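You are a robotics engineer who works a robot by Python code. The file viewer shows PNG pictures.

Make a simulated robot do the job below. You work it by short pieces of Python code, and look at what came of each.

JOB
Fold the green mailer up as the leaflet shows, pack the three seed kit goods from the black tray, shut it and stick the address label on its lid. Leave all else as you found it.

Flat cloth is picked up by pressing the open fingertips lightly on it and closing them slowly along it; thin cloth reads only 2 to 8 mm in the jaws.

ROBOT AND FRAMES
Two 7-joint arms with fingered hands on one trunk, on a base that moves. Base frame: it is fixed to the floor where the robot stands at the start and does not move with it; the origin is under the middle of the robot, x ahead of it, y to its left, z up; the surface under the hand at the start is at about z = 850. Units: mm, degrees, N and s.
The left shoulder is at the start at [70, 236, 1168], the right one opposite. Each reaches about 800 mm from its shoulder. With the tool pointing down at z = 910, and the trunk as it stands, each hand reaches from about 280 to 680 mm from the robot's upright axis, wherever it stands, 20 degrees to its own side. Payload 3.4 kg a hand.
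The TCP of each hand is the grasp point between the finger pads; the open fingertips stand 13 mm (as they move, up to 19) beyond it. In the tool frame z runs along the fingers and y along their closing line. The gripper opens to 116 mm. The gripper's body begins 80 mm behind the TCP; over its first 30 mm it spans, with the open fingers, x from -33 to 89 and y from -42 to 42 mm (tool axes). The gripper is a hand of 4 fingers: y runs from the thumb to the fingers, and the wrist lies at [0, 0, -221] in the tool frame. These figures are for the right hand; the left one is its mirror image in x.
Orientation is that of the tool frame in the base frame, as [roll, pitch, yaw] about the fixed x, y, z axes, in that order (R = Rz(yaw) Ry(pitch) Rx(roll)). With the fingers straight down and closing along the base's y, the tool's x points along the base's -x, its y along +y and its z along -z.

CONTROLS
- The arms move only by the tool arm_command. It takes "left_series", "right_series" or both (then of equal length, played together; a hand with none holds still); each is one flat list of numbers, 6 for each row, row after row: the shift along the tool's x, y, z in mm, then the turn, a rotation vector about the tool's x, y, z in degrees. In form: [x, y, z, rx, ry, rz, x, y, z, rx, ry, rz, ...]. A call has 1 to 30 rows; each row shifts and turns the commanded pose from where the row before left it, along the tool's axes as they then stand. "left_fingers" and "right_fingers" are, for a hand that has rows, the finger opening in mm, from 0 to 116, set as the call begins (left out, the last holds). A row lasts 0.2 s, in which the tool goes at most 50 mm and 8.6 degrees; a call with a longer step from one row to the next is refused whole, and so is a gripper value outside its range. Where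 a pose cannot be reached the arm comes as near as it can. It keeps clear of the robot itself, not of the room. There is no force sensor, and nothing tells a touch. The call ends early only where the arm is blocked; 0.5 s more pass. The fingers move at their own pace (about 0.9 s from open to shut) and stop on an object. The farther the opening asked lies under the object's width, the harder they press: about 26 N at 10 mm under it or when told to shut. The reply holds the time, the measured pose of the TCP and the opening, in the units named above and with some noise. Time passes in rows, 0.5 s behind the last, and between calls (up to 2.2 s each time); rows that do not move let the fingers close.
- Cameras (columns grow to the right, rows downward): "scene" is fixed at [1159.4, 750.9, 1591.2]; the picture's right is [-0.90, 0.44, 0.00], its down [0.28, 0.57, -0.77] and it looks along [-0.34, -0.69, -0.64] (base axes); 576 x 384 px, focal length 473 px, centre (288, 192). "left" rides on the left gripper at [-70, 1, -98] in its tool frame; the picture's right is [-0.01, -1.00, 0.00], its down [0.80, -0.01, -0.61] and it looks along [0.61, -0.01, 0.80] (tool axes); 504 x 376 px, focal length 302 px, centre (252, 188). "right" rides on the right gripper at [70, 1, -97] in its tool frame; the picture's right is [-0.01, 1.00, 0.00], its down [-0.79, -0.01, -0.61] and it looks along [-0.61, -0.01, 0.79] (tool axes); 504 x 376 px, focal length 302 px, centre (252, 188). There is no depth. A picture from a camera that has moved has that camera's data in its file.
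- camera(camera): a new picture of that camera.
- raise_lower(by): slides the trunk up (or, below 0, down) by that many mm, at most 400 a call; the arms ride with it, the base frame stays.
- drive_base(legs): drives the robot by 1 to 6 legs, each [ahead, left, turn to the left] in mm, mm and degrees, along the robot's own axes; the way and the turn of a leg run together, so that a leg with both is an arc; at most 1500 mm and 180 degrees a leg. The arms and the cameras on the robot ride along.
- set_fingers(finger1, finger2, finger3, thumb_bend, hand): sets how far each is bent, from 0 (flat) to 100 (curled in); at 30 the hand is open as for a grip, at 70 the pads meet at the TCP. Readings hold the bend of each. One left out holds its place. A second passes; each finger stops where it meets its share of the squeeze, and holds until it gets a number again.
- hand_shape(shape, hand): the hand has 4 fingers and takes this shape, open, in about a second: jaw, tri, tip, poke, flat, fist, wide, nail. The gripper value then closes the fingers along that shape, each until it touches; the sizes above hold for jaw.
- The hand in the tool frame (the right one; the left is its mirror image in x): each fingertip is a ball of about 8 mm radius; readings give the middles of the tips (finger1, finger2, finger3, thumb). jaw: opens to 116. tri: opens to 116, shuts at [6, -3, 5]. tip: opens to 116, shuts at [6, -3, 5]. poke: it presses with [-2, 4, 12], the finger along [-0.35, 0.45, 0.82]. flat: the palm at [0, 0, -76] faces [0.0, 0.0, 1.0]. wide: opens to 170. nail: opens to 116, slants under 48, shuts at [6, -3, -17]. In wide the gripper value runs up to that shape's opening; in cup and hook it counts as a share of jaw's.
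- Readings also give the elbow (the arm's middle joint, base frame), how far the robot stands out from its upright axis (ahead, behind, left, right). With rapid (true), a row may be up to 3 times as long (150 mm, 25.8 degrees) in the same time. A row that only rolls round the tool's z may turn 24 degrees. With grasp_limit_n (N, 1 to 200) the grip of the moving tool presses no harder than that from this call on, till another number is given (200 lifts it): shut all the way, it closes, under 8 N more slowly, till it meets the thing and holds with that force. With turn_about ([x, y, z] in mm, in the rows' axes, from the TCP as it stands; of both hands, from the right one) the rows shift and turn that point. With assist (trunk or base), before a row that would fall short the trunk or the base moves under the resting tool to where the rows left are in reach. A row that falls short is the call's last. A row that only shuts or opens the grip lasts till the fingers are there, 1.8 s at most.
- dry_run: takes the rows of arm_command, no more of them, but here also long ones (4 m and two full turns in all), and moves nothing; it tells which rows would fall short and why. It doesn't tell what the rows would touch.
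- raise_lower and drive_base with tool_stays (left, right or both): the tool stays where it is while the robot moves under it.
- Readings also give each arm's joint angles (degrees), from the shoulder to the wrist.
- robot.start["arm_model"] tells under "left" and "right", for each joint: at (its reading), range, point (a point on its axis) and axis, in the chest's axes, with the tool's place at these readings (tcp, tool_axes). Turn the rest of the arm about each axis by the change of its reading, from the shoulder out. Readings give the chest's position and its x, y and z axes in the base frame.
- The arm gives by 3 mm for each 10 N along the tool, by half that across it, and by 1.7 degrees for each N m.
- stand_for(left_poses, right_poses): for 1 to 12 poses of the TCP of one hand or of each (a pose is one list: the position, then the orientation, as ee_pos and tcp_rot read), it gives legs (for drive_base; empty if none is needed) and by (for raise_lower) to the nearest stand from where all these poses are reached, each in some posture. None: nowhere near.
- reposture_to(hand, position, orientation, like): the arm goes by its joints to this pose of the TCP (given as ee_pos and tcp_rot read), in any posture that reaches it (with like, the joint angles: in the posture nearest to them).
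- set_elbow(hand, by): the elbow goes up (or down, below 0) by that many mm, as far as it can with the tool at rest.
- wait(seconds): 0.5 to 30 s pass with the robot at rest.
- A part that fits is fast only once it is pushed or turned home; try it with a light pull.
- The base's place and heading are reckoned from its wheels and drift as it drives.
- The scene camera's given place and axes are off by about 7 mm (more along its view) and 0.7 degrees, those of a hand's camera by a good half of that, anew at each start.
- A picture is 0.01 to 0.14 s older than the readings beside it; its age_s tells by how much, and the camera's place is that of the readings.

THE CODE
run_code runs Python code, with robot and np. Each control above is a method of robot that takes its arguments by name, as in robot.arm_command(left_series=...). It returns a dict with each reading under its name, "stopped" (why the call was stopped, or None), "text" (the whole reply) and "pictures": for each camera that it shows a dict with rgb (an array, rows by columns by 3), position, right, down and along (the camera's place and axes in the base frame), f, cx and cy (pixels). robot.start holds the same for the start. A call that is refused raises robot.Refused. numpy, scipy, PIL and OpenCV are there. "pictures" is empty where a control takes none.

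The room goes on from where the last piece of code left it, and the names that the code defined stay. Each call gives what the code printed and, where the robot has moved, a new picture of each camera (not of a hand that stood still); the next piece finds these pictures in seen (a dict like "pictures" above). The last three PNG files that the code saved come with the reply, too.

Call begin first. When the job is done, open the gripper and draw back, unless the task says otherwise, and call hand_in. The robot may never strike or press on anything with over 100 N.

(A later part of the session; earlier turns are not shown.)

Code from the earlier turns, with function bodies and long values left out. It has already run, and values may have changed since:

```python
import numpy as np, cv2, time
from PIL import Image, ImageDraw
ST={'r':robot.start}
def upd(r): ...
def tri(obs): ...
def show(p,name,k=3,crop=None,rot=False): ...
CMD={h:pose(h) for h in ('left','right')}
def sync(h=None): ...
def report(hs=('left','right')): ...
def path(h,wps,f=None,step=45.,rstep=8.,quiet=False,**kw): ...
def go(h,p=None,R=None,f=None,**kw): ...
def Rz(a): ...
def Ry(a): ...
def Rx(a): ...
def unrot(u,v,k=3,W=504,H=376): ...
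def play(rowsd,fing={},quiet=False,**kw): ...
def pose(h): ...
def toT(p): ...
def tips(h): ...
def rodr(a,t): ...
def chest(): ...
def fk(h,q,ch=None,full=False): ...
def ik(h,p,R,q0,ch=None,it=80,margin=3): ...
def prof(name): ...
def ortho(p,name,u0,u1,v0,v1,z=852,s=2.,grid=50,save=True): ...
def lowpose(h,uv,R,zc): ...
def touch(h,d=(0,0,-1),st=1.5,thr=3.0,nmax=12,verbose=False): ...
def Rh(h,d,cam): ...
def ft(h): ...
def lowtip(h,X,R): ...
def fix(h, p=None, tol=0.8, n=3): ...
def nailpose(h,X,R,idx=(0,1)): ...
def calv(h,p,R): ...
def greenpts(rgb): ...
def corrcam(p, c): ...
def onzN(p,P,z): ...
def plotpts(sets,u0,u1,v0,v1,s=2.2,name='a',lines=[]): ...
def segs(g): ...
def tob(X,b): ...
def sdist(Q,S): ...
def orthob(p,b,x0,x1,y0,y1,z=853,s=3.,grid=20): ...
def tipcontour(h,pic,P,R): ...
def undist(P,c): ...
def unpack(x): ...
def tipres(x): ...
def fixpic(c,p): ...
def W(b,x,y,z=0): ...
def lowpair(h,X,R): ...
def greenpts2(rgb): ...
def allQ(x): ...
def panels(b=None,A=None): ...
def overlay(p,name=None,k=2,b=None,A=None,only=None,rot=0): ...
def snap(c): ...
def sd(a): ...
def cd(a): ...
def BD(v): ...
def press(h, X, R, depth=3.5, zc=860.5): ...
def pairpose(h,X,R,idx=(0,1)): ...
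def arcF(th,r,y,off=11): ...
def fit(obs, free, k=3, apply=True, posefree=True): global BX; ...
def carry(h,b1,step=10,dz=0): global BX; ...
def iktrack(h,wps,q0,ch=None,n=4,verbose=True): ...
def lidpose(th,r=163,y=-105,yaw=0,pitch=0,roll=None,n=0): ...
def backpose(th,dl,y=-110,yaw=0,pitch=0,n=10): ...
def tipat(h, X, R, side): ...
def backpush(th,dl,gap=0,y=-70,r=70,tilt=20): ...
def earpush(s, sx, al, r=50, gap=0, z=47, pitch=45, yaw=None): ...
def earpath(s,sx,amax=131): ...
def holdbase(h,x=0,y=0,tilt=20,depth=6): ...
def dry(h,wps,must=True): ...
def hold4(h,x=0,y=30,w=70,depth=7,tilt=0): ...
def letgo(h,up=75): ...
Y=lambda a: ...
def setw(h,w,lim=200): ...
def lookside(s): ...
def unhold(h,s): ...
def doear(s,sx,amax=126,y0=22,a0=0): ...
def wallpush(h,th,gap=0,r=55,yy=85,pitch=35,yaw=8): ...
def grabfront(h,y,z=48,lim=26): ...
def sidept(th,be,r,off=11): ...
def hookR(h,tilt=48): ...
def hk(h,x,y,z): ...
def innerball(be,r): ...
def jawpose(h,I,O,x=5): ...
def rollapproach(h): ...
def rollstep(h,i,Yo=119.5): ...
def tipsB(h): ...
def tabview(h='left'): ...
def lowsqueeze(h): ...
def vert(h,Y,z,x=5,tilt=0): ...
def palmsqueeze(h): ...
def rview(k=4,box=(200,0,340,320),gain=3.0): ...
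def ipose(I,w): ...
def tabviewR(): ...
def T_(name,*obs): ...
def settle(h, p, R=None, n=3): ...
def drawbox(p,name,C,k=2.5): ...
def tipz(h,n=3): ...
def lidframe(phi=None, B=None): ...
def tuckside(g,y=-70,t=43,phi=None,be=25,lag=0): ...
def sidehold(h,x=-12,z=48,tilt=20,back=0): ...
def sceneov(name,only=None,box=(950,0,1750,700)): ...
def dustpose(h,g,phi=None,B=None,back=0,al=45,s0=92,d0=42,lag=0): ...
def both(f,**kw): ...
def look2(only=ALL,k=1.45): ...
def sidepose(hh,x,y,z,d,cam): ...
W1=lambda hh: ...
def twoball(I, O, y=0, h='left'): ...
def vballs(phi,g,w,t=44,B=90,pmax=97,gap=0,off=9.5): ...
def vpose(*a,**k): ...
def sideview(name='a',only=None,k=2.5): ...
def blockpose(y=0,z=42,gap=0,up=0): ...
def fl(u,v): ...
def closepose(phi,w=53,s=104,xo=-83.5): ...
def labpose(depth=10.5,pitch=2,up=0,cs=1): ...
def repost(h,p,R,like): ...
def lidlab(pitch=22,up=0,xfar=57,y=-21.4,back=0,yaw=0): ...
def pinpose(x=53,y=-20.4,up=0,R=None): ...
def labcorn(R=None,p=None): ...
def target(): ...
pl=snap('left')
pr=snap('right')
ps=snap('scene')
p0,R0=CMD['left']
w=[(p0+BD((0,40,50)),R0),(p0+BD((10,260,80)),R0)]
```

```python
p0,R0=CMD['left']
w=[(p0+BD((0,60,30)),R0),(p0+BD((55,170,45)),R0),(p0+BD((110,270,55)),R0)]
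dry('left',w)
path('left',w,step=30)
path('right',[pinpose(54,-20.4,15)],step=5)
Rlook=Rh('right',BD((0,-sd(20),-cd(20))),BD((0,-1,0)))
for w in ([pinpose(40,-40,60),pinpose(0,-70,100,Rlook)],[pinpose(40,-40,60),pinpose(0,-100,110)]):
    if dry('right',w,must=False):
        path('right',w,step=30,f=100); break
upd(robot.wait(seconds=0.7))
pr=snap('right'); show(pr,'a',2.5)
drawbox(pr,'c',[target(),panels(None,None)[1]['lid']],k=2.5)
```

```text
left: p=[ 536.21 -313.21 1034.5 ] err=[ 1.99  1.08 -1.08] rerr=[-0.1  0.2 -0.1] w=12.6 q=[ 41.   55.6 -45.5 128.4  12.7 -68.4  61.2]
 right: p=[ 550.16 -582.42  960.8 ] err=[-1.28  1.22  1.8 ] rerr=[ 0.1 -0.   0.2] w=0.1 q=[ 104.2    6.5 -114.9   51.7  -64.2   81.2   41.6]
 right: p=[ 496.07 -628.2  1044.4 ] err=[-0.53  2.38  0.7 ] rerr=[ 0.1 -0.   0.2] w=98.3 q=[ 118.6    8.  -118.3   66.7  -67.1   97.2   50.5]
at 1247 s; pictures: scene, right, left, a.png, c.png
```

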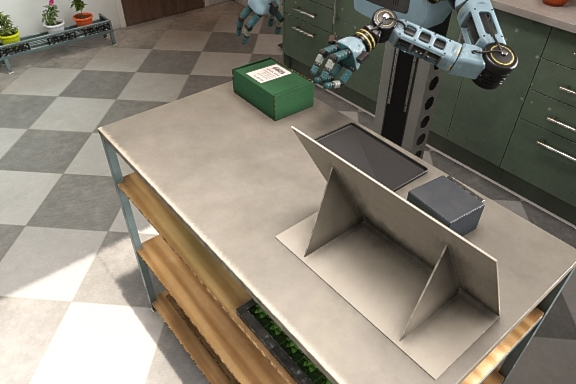

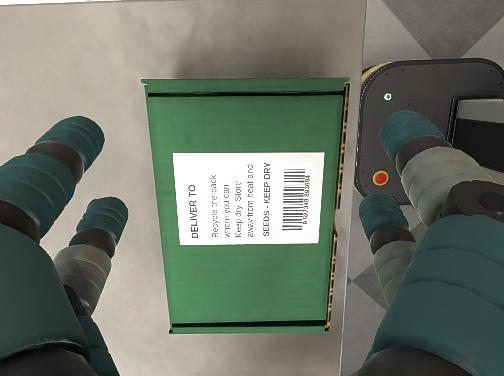

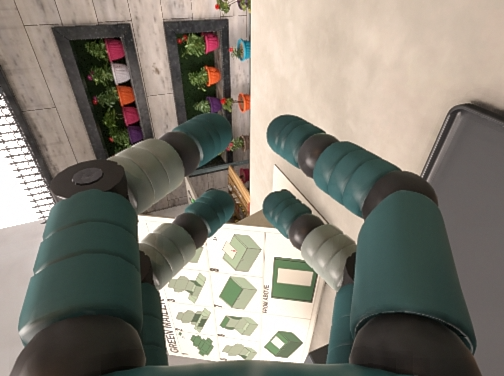

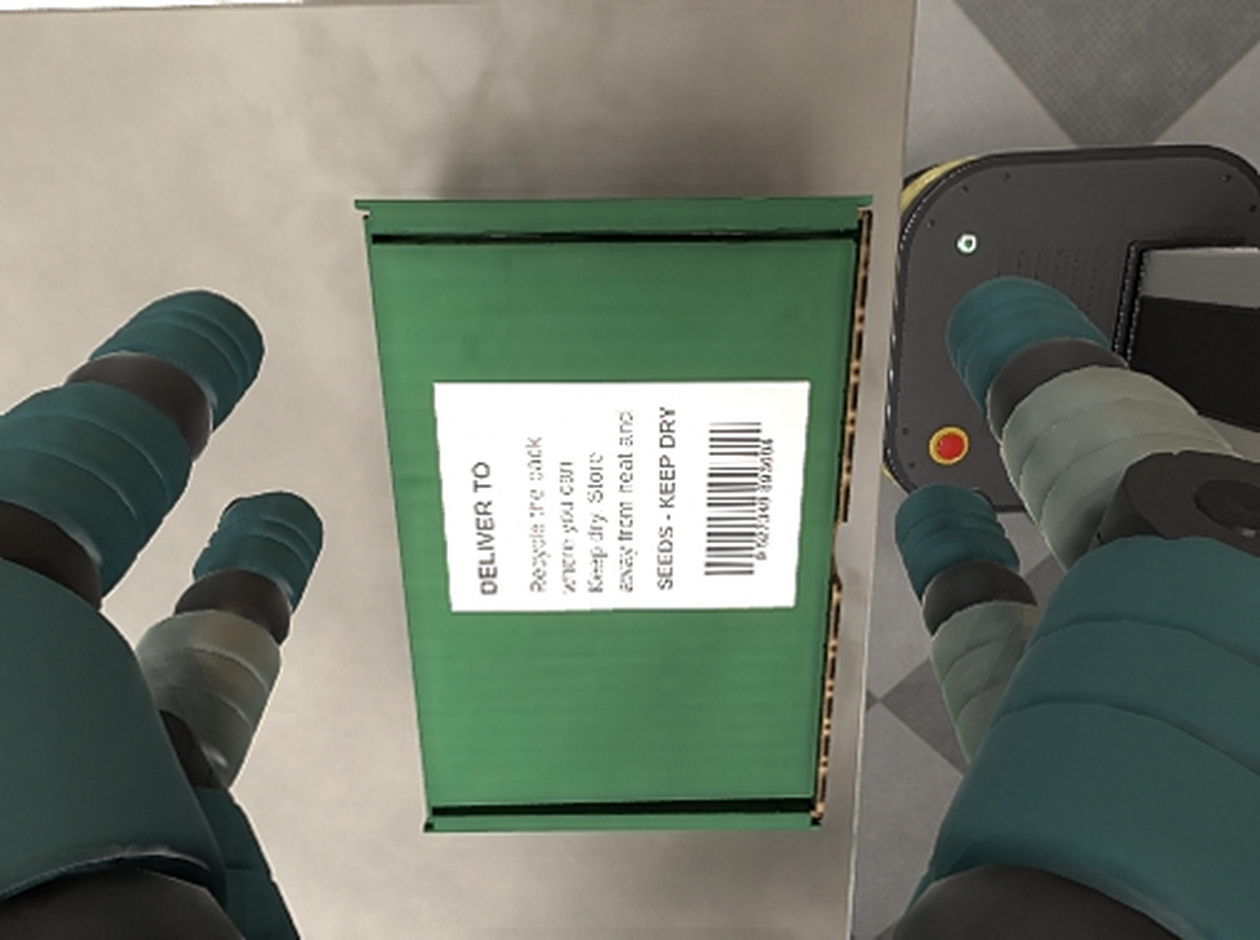

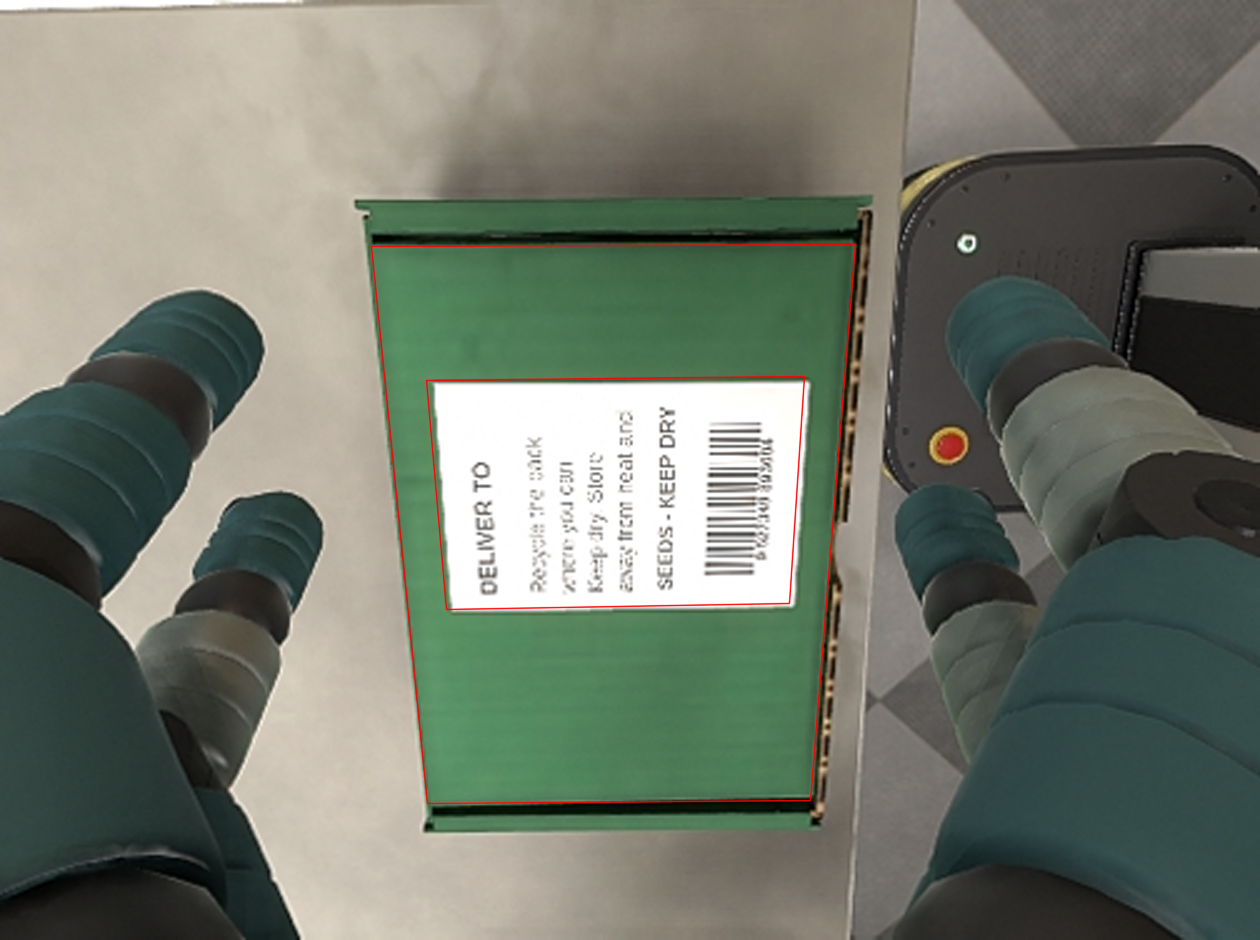

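```python
path('right',[pinpose(30,-30,50)],step=30,f=0,grasp_limit_n=10)
upd(robot.wait(seconds=0.8))
def press(x,y,depth=3.5,hold=0.6):
    z0=-0.5-(54-x)*0.026
    path('right',[pinpose(x,y,z0+10)],step=20,quiet=True)
    e0=pose('right')[0][2]-CMD['right'][0][2]
    path('right',[pinpose(x,y,z0+1),pinpose(x,y,z0-depth)],step=3,quiet=True)
    upd(robot.wait(seconds=hold))
    e1=pose('right')[0][2]-CMD['right'][0][2]
    t=tipsB('right')
    print((x,y),'free err %.1f pressed err %.1f'%(e0,e1),'tips z',t[:,2].round(1),'w',ST['r']['right_gripper_width'])
    pic=snap('right')
    path('right',[pinpose(x,y,z0+10)],step=5,quiet=True)
    return pic
for x,y in ((43,-31),(43,-9),(21,-9),(21,-31)):
    pic=press(x,y,4.0)
show(pic,'a',2.5)
```

```text
right: p=[ 528.15 -592.05  996.4 ] err=[0.88 0.77 2.4 ] rerr=[-0.2 -0.1  0. ] w=62.0 q=[ 109.8   12.4 -113.1   62.9  -64.6   83.3   46.6]
(43, -31) free err 1.3 pressed err 5.5 tips z [89.9 89.9 91.3 90.5] w 0.0
(43, -9) free err -0.2 pressed err 4.4 tips z [88.9 88.7 89.4 89.5] w 0.0
(21, -9) free err 1.6 pressed err 4.0 tips z [87.8 87.8 88.9 88.4] w 0.0
(21, -31) free err 0.6 pressed err 4.2 tips z [87.9 88.1 88.5 88.5] w 0.0
at 1265 s; pictures: scene, right, a.png
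```

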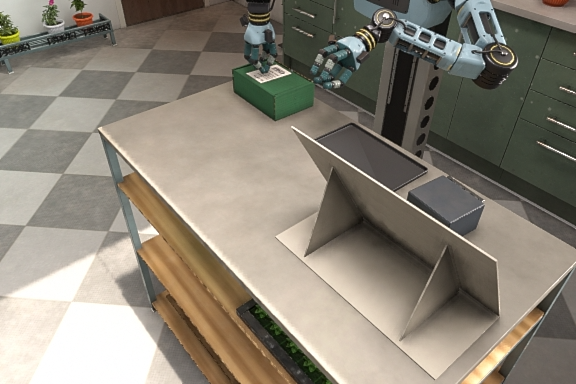

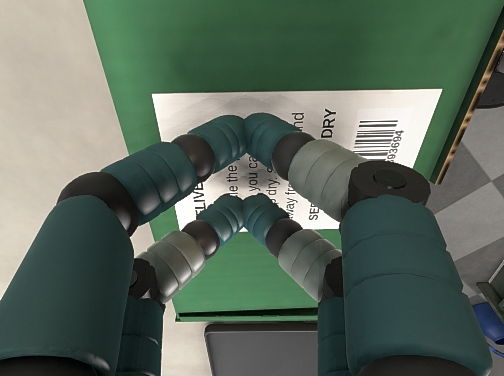

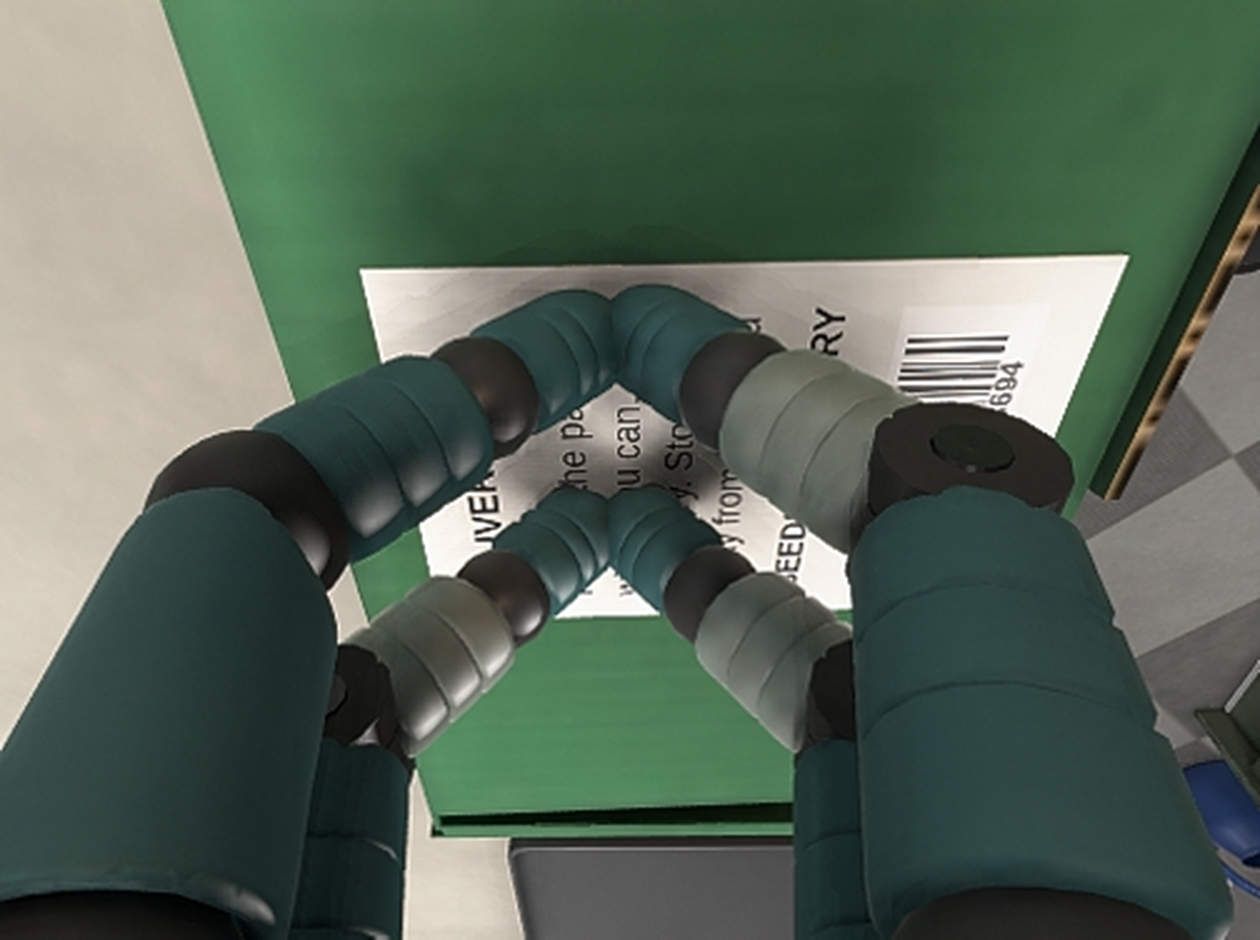

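```python
for x,y,d in ((0,-31,3.8),(0,-9,3.8),(-22,-9,4.0),(-22,-31,4.0),(-45,-31,4.2),(-45,-9,4.2)):
    pic=press(x,y,d)
show(pic,'a',2.5)
path('right',[pinpose(-30,-30,50)],step=20,quiet=True)
path('right',[pinpose(0,-70,100,Rlook)],step=30,f=100)
upd(robot.wait(seconds=1.0))
pr=snap('right'); show(pr,'b',2.5)
ps=snap('scene'); show(ps,'c',7,crop=(210,30,340,130))
```

```text
(0, -31) free err 1.5 pressed err 3.3 tips z [86.7 86.9 88.1 87.3] w 0.0
(0, -9) free err 2.2 pressed err 4.2 tips z [87.7 87.7 89.  88.3] w 0.0
(-22, -9) free err -0.4 pressed err 3.6 tips z [86.3 86.3 87.6 86.9] w 0.0
(-22, -31) free err 1.4 pressed err 4.5 tips z [87.1 87.3 88.2 87.7] w 0.0
(-45, -31) free err 0.8 pressed err 4.2 tips z [86.  86.2 87.2 86.6] w 0.0
(-45, -9) free err 1.3 pressed err 3.8 tips z [85.6 85.8 85.8 86.2] w 0.0
 right: p=[ 497.11 -630.39 1045.4 ] err=[0.5  0.19 1.7 ] rerr=[-0.1   0.28 -0.1 ] w=100.4 q=[ 117.5    8.6 -116.7   66.4  -68.7   98.3   50.6]
at 1292 s; pictures: scene, right, a.png, b.png, c.png
```

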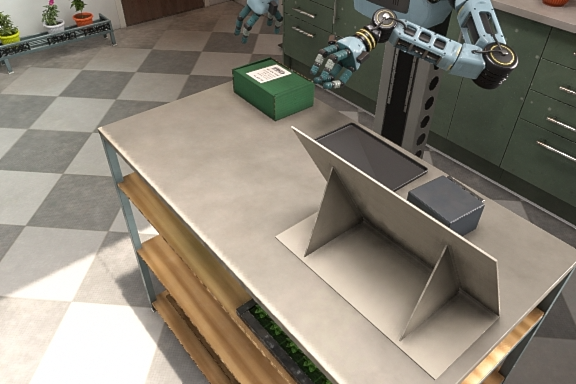

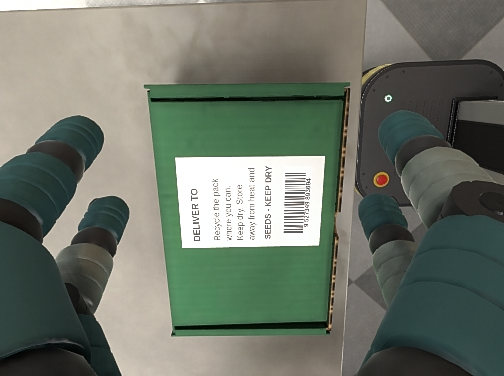

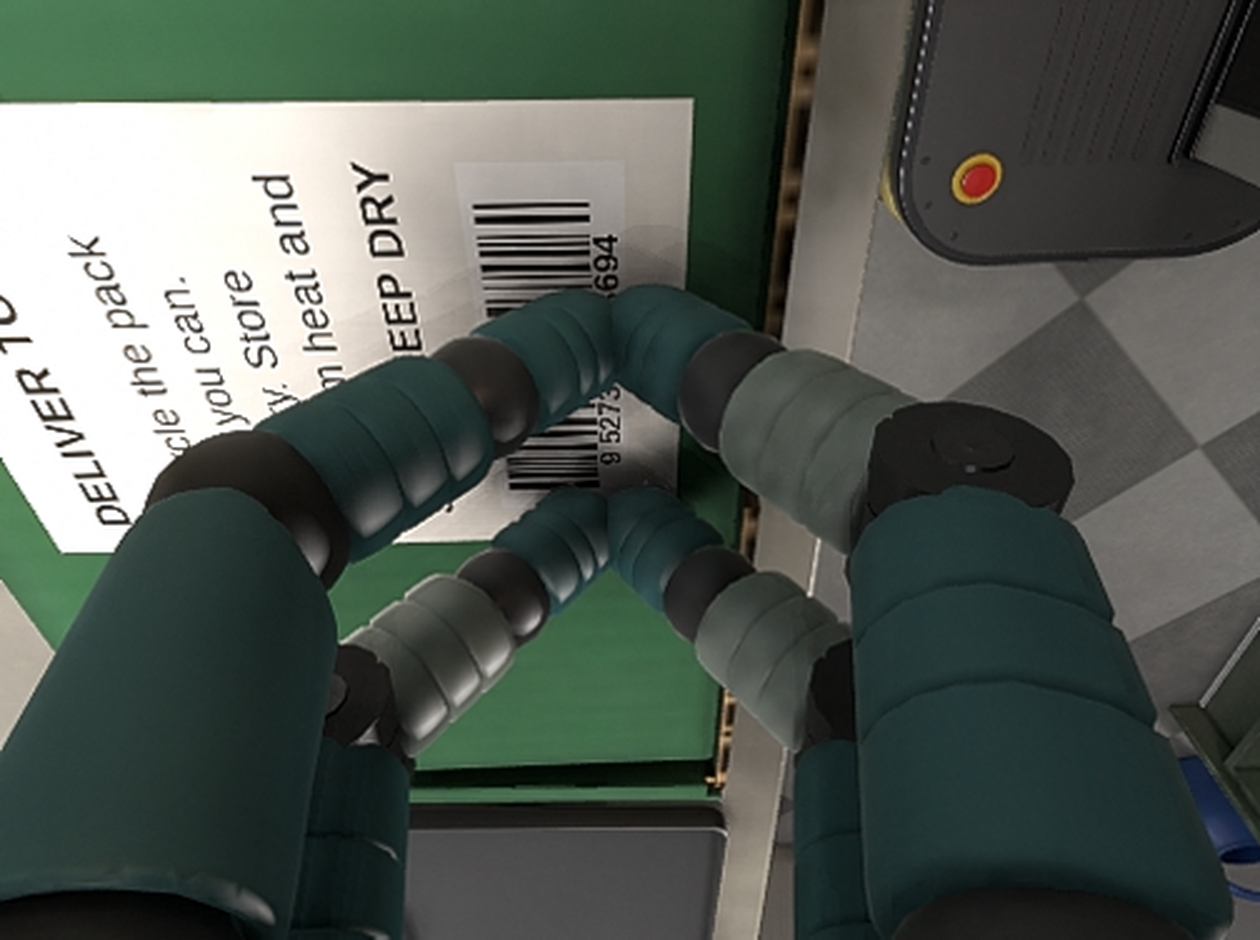

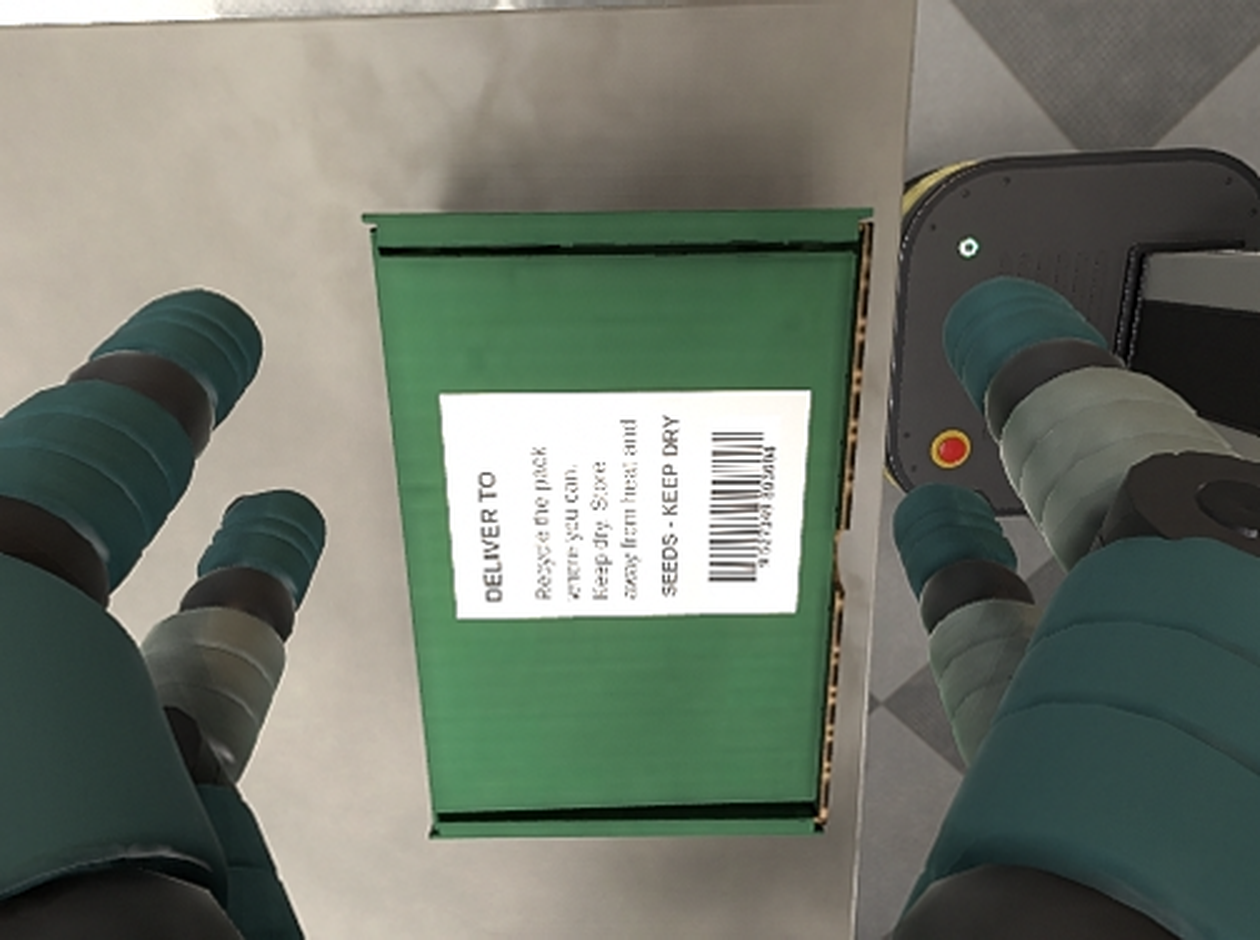

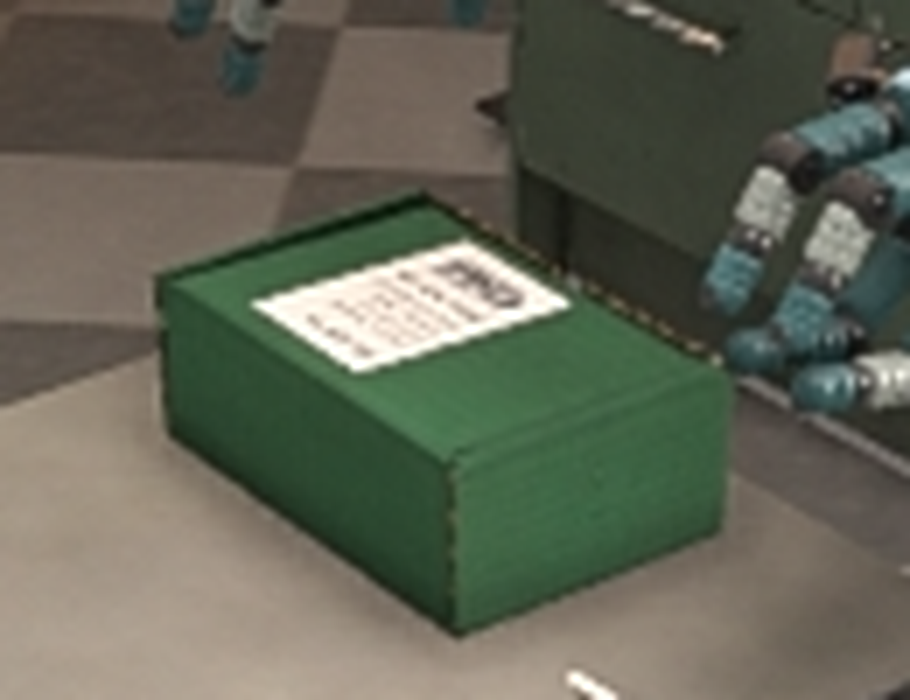

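```python
pr0=pr
path('right',[pinpose(20,-20.4,40)],step=30,f=0,grasp_limit_n=10,quiet=True)
upd(robot.wait(seconds=1.0))
path('right',[pinpose(15,-20.4,8)],step=15,quiet=True)
path('right',[pinpose(15,-20.4,-3.0)],step=3)
pa=snap('right')
path('right',[pinpose(22,-20.4,-2.7)],step=1)
pb=snap('right')
path('right',[pinpose(22,-20.4,10)],step=5,quiet=True)
path('right',[pinpose(10,-30,50)],step=20,quiet=True)
path('right',[pinpose(0,-70,100,Rlook)],step=30,f=100)
upd(robot.wait(seconds=1.0))
pr=snap('right'); show(pr,'c',2.5)
show(pa,'a',2.5); show(pb,'b',2.5)
```

```text
right: p=[ 511.73 -580.9   944.  ] err=[-0.71  2.05  3.  ] rerr=[-0.2  0.   0. ] w=0.2 q=[ 106.1   13.  -115.2   68.6  -67.2   76.9   50.9]
 right: p=[ 517.47 -583.14  944.  ] err=[-1.97 -0.06  2.7 ] rerr=[-0.2  0.1  0.1] w=0.2 q=[ 105.5   12.3 -115.    66.4  -67.1   77.5   49.6]
 right: p=[ 496.23 -630.19 1046.1 ] err=[-0.37  0.39  2.4 ] rerr=[ 0.2 -0.   0.1] w=99.8 q=[ 118.     8.7 -116.8   67.   -68.3   97.9   50.7]
at 1302 s; pictures: scene, c.png, a.png, b.png
```

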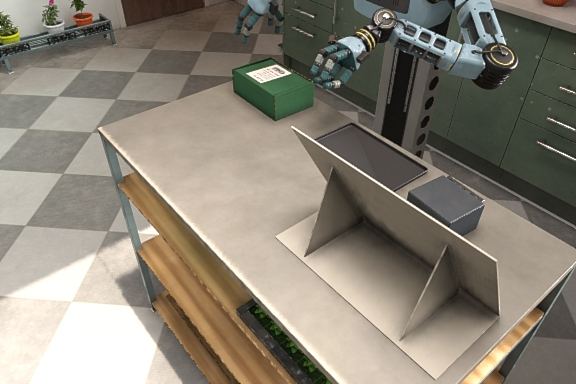

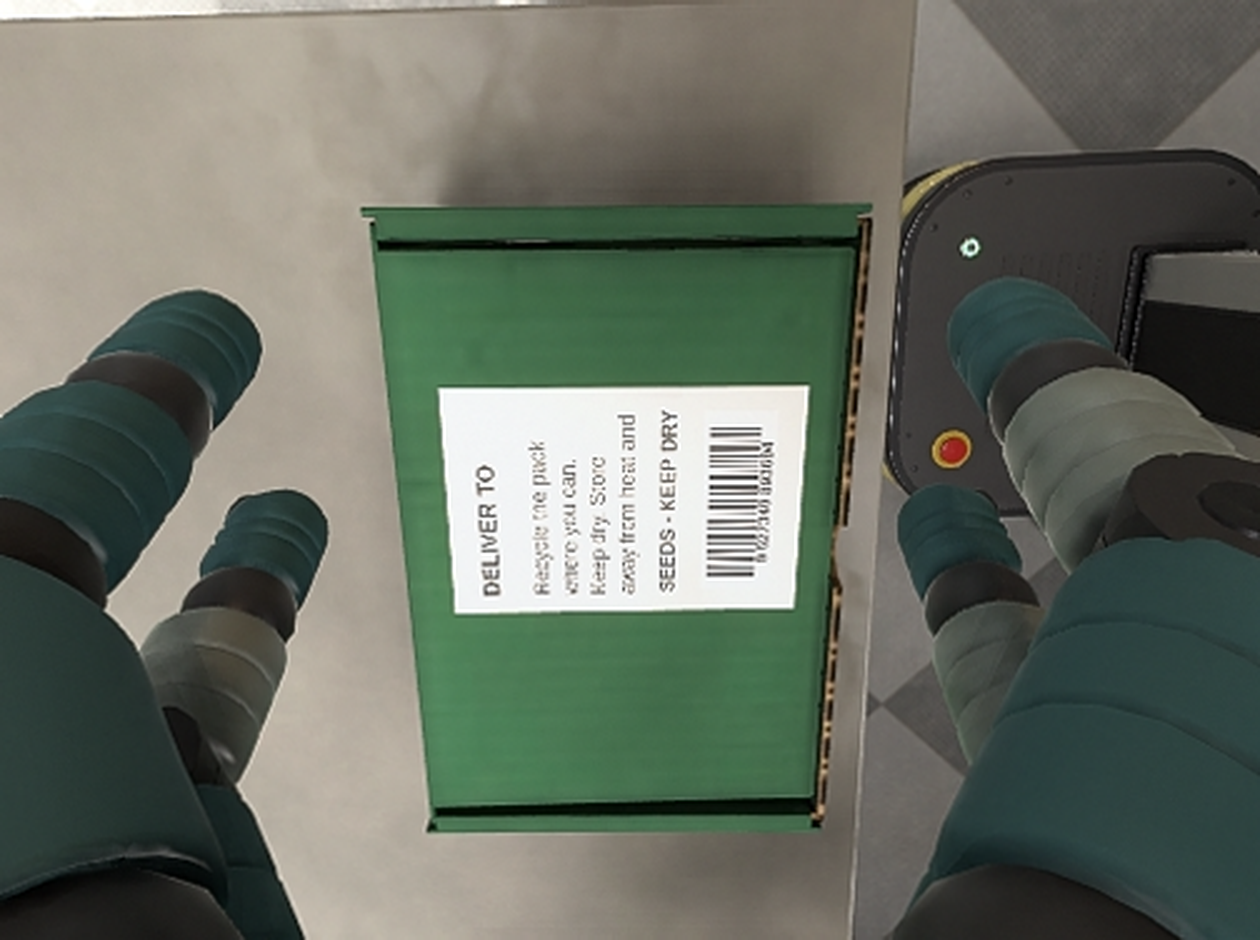

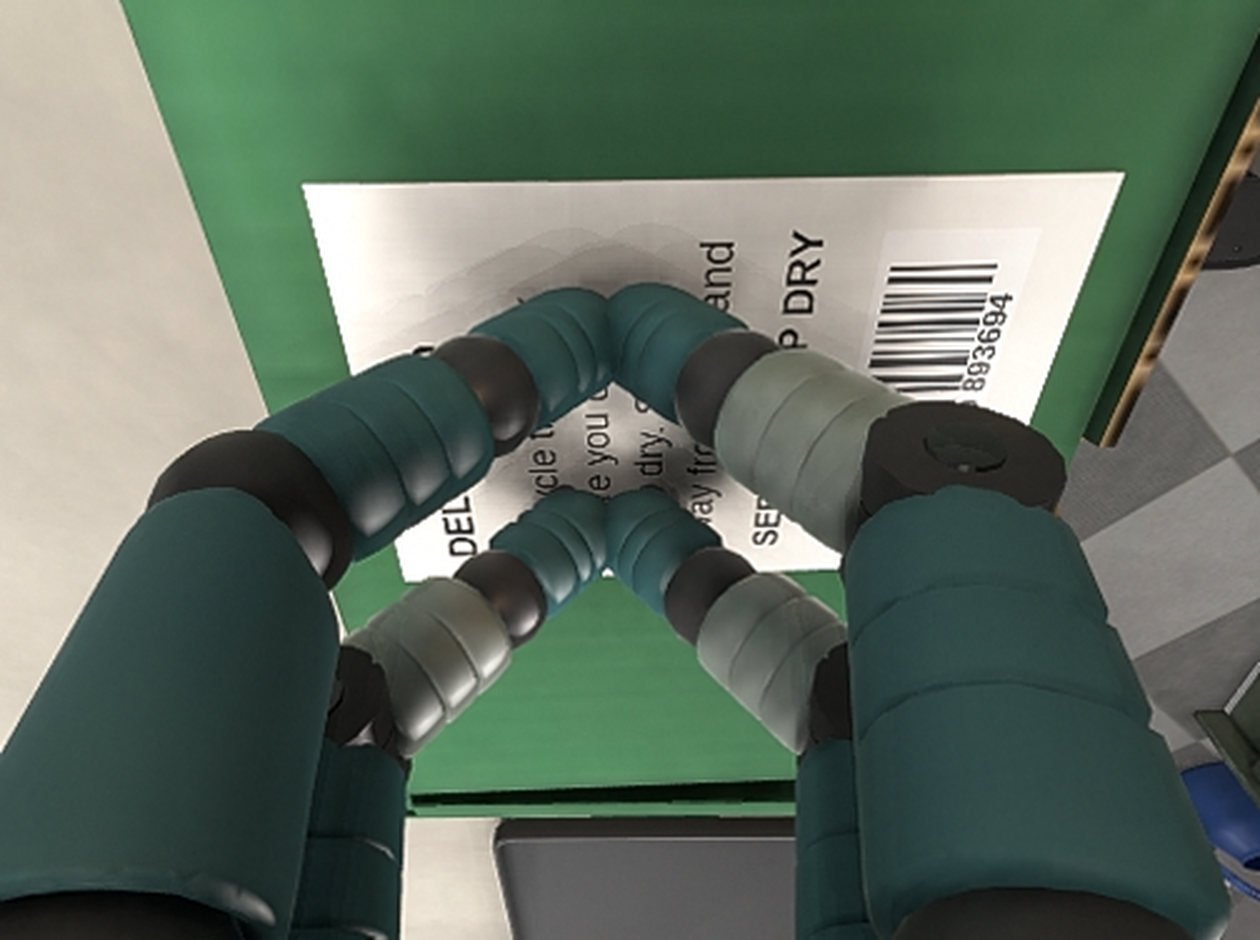

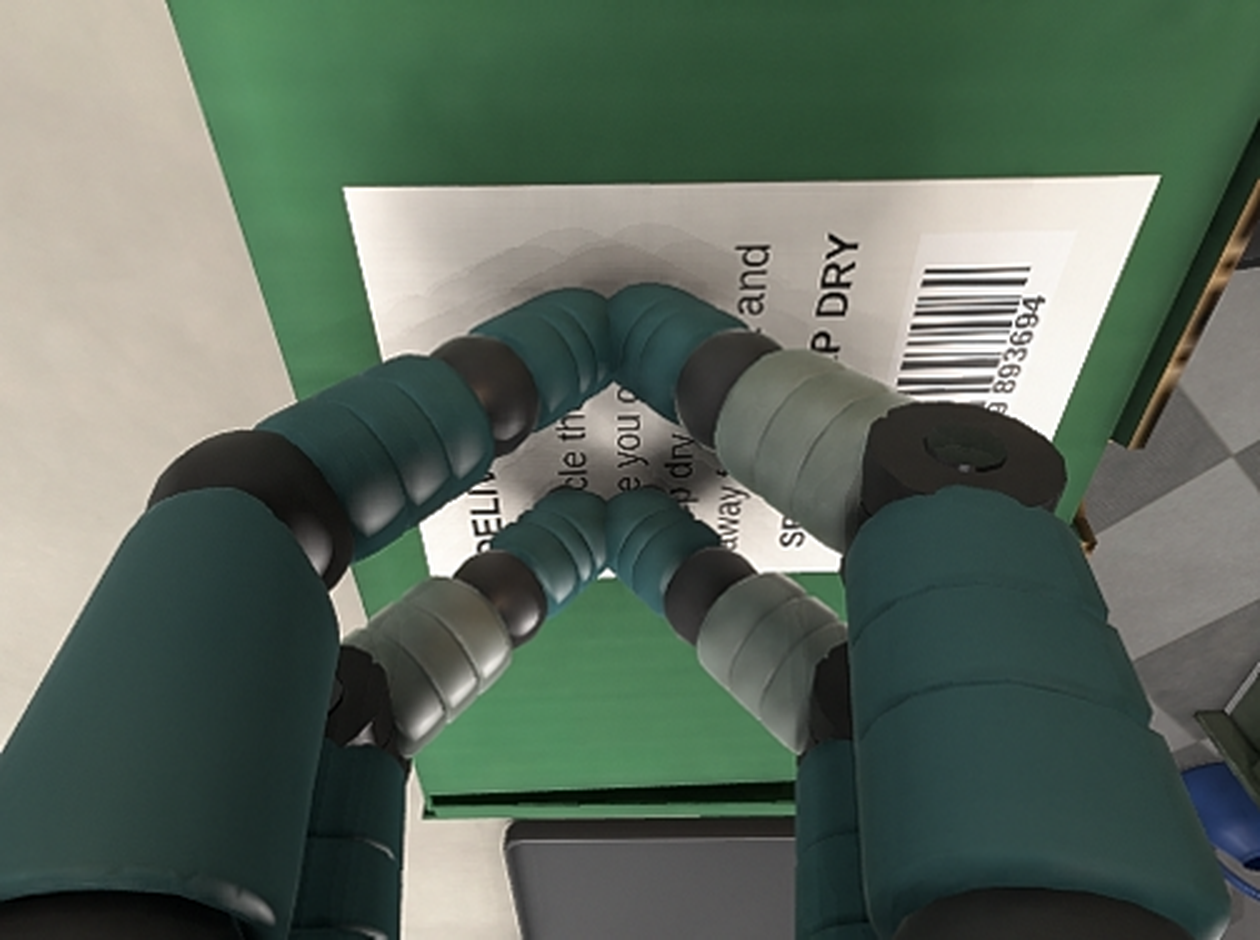

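```python
w=[pinpose(-60,-180,150)]
if dry('right',w,must=False): path('right',w,step=35,f=116,grasp_limit_n=200)
p0,R0=CMD['left']
w=[(p0+np.array([0,0,60.]),R0)]
if dry('left',w,must=False): path('left',w,step=30,f=116,grasp_limit_n=200)
else: go('left',f=116,grasp_limit_n=200)
upd(robot.wait(seconds=1.0))
r=robot.drive_base(legs=[[-200,0,0]]); upd(r); sync(); print(r['stopped'])
upd(robot.wait(seconds=5))
a=robot.start['pictures']['scene']['rgb'] if 'pictures' in robot.start else None
ps=snap('scene')
Image.fromarray(a).resize((1296,864),Image.LANCZOS).save('a.png')
Image.fromarray(ps['rgb']).resize((1296,864),Image.LANCZOS).save('b.png')
bl=(a.astype(float)*0.5+ps['rgb']*0.5).astype(np.uint8)
Image.fromarray(bl).crop((220,40,576,384)).resize((1068,1032),Image.LANCZOS).save('c.png')
print(pose('left')[0],pose('right')[0],ST['r']['left_gripper_width'],ST['r']['right_gripper_width'])
```

```text
right: p=[ 435.43 -738.45 1094.7 ] err=[0.76 2.78 0.7 ] rerr=[ 0.2 -0.   0.1] w=115.7 q=[ 129.4   46.6 -113.4   96.2  -63.5   93.7   46.4]
 left: p=[ 534.75 -313.29 1092.9 ] err=[ 0.54  1.01 -2.68] rerr=[-0.2  0.2 -0.1] w=114.9 q=[ 49.8  54.6 -42.9 129.1  22.4 -74.9  56.8]
None
[ 341.05 -315.6  1091.9 ] [ 239.88 -741.67 1094.9 ] 115.2 115.7
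at 1313 s; pictures: scene, right, left, a.png, b.png, c.png
```

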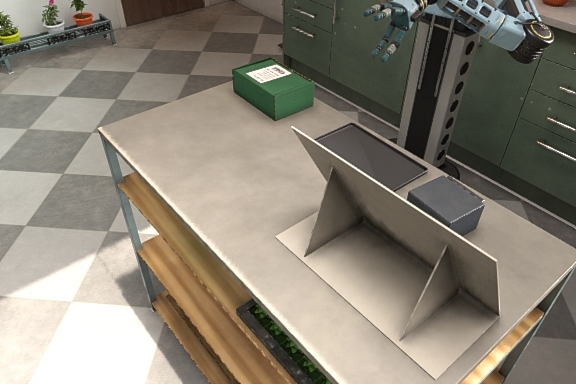

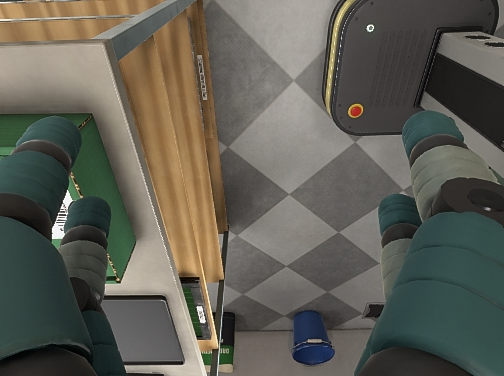

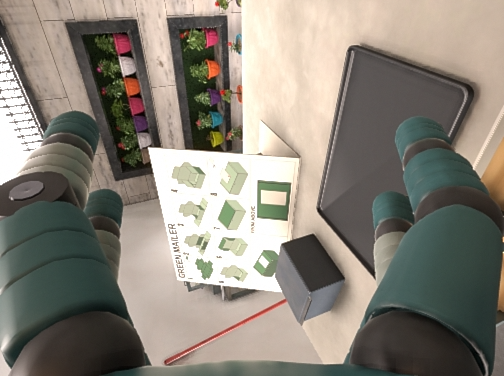

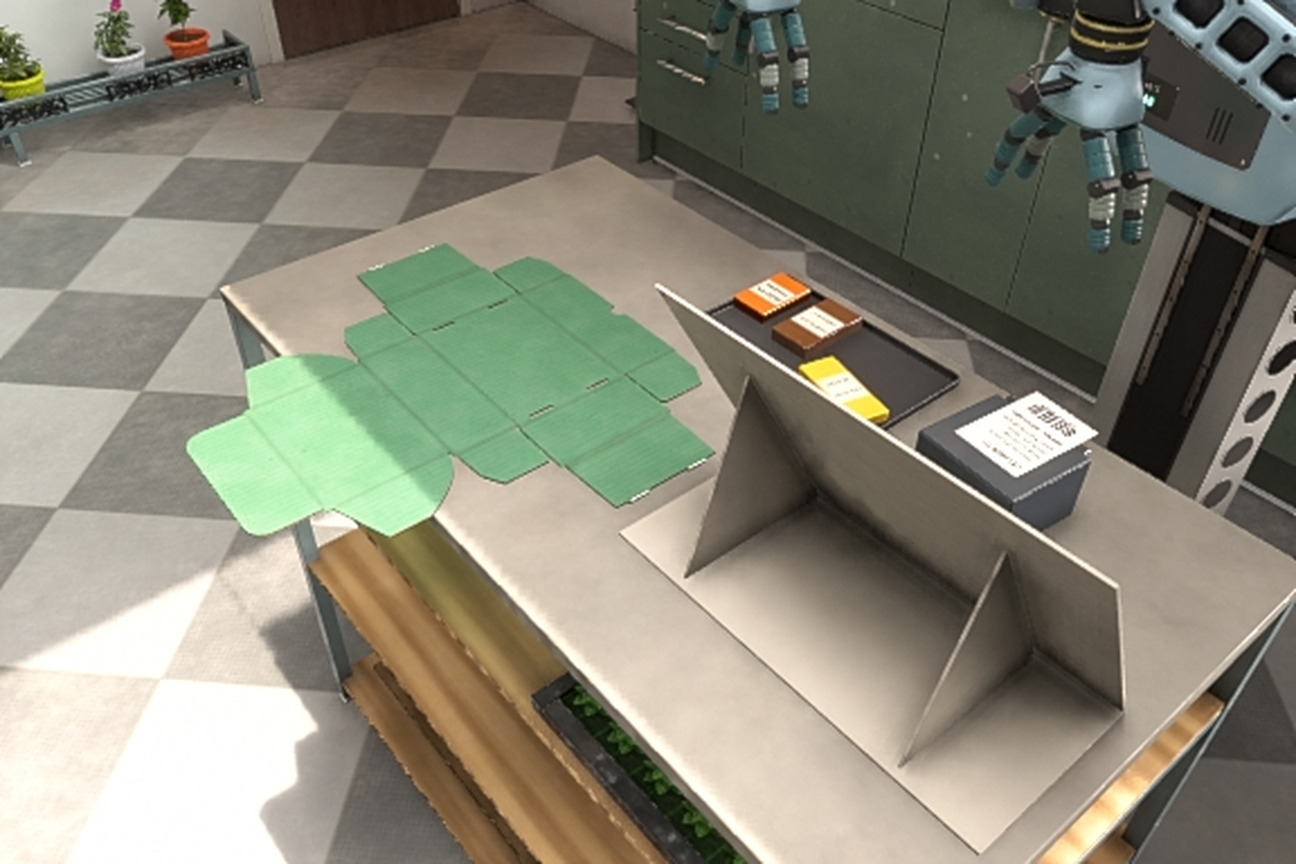

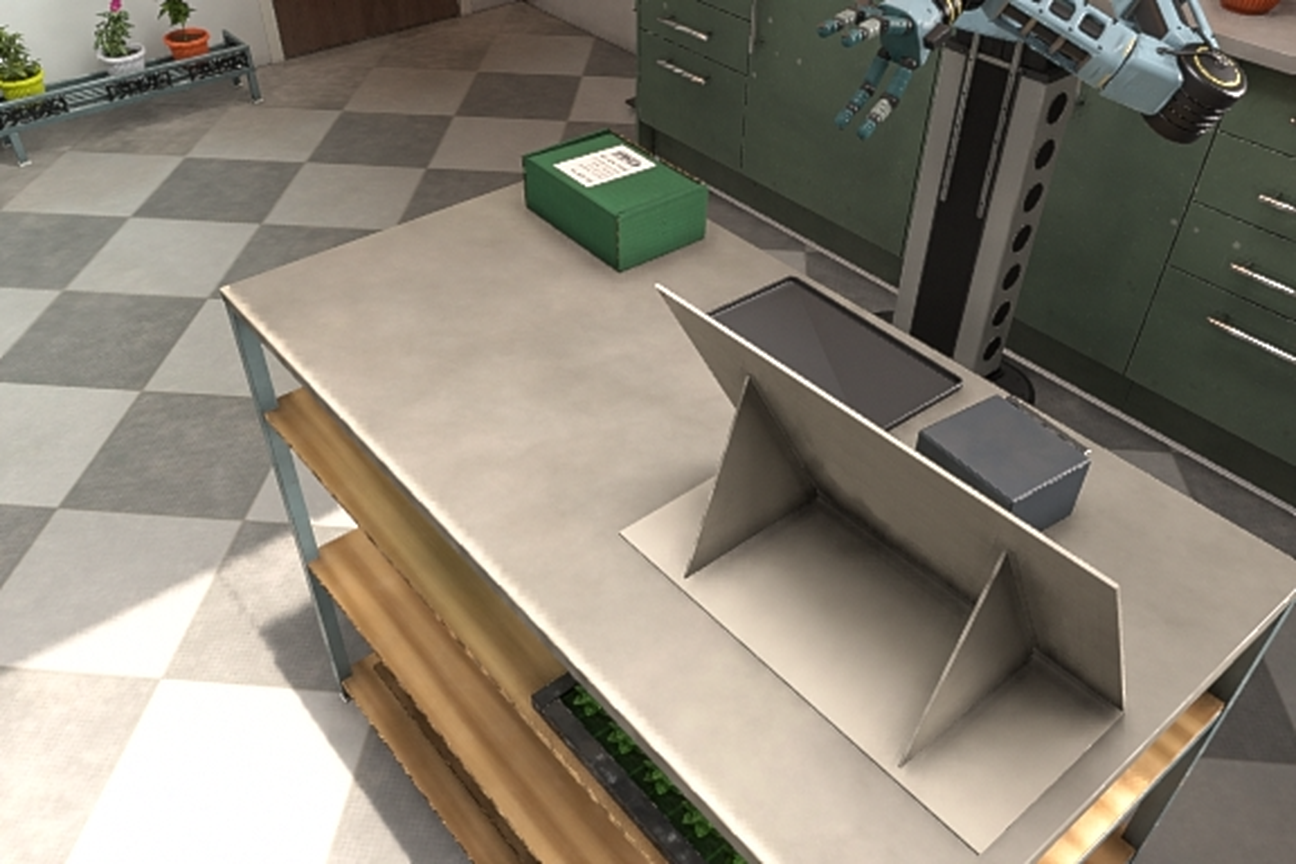

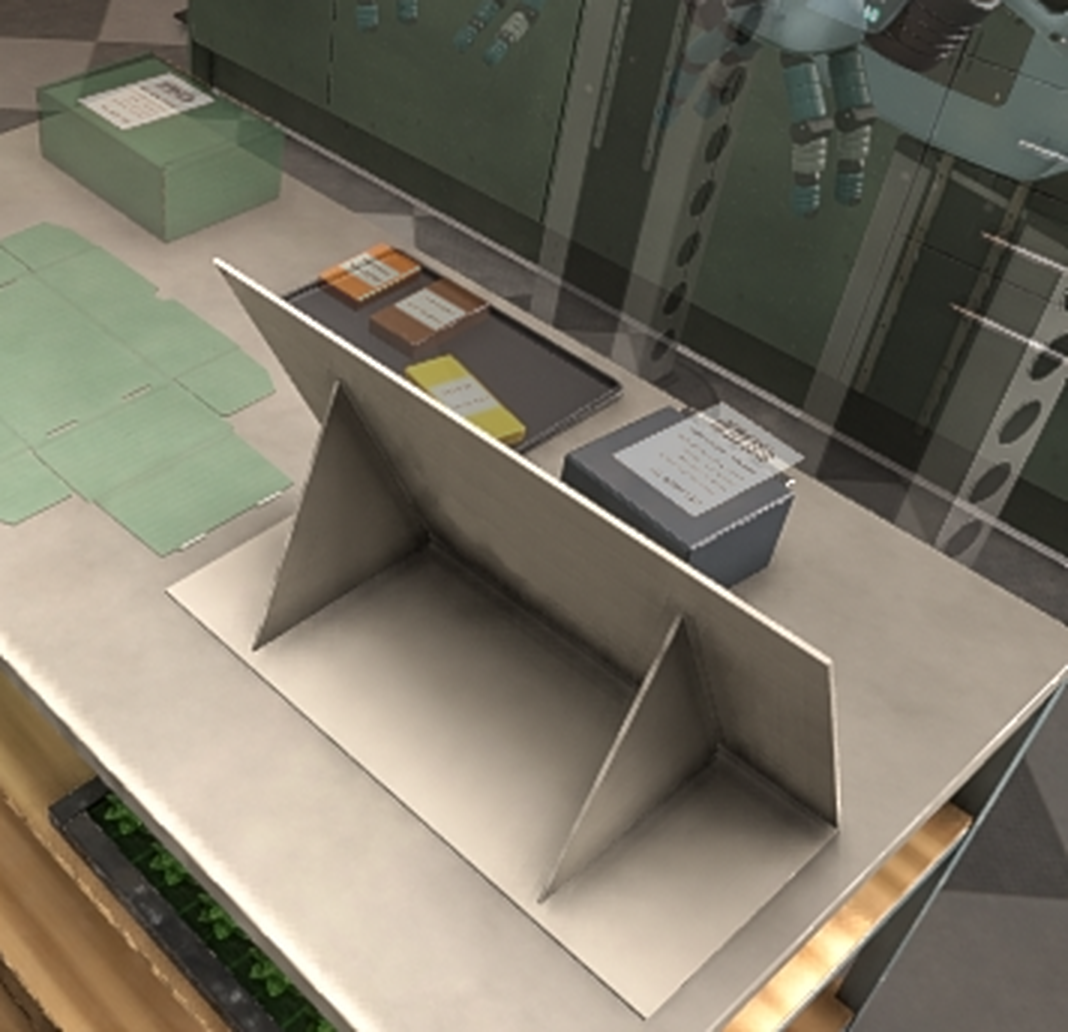

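```python
pl=snap('left')
im=Image.fromarray(pl['rgb']).crop((140,130,320,310)).resize((1080,1080),Image.LANCZOS).rotate(-90)
im.save('a.png')
```

```text
at 1313 s; pictures: a.png
```

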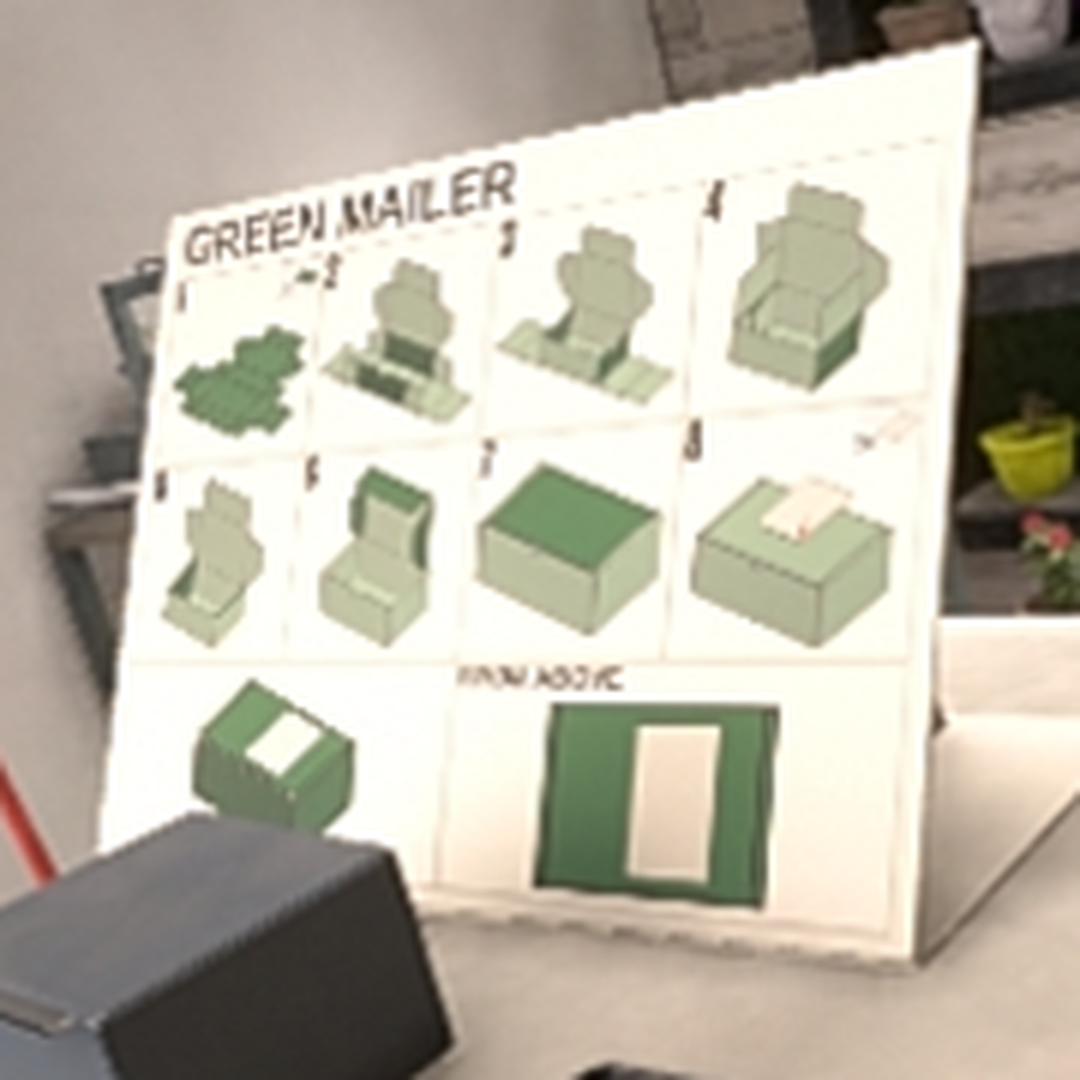

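Request:
hand_in()

```text
Handed in.
```

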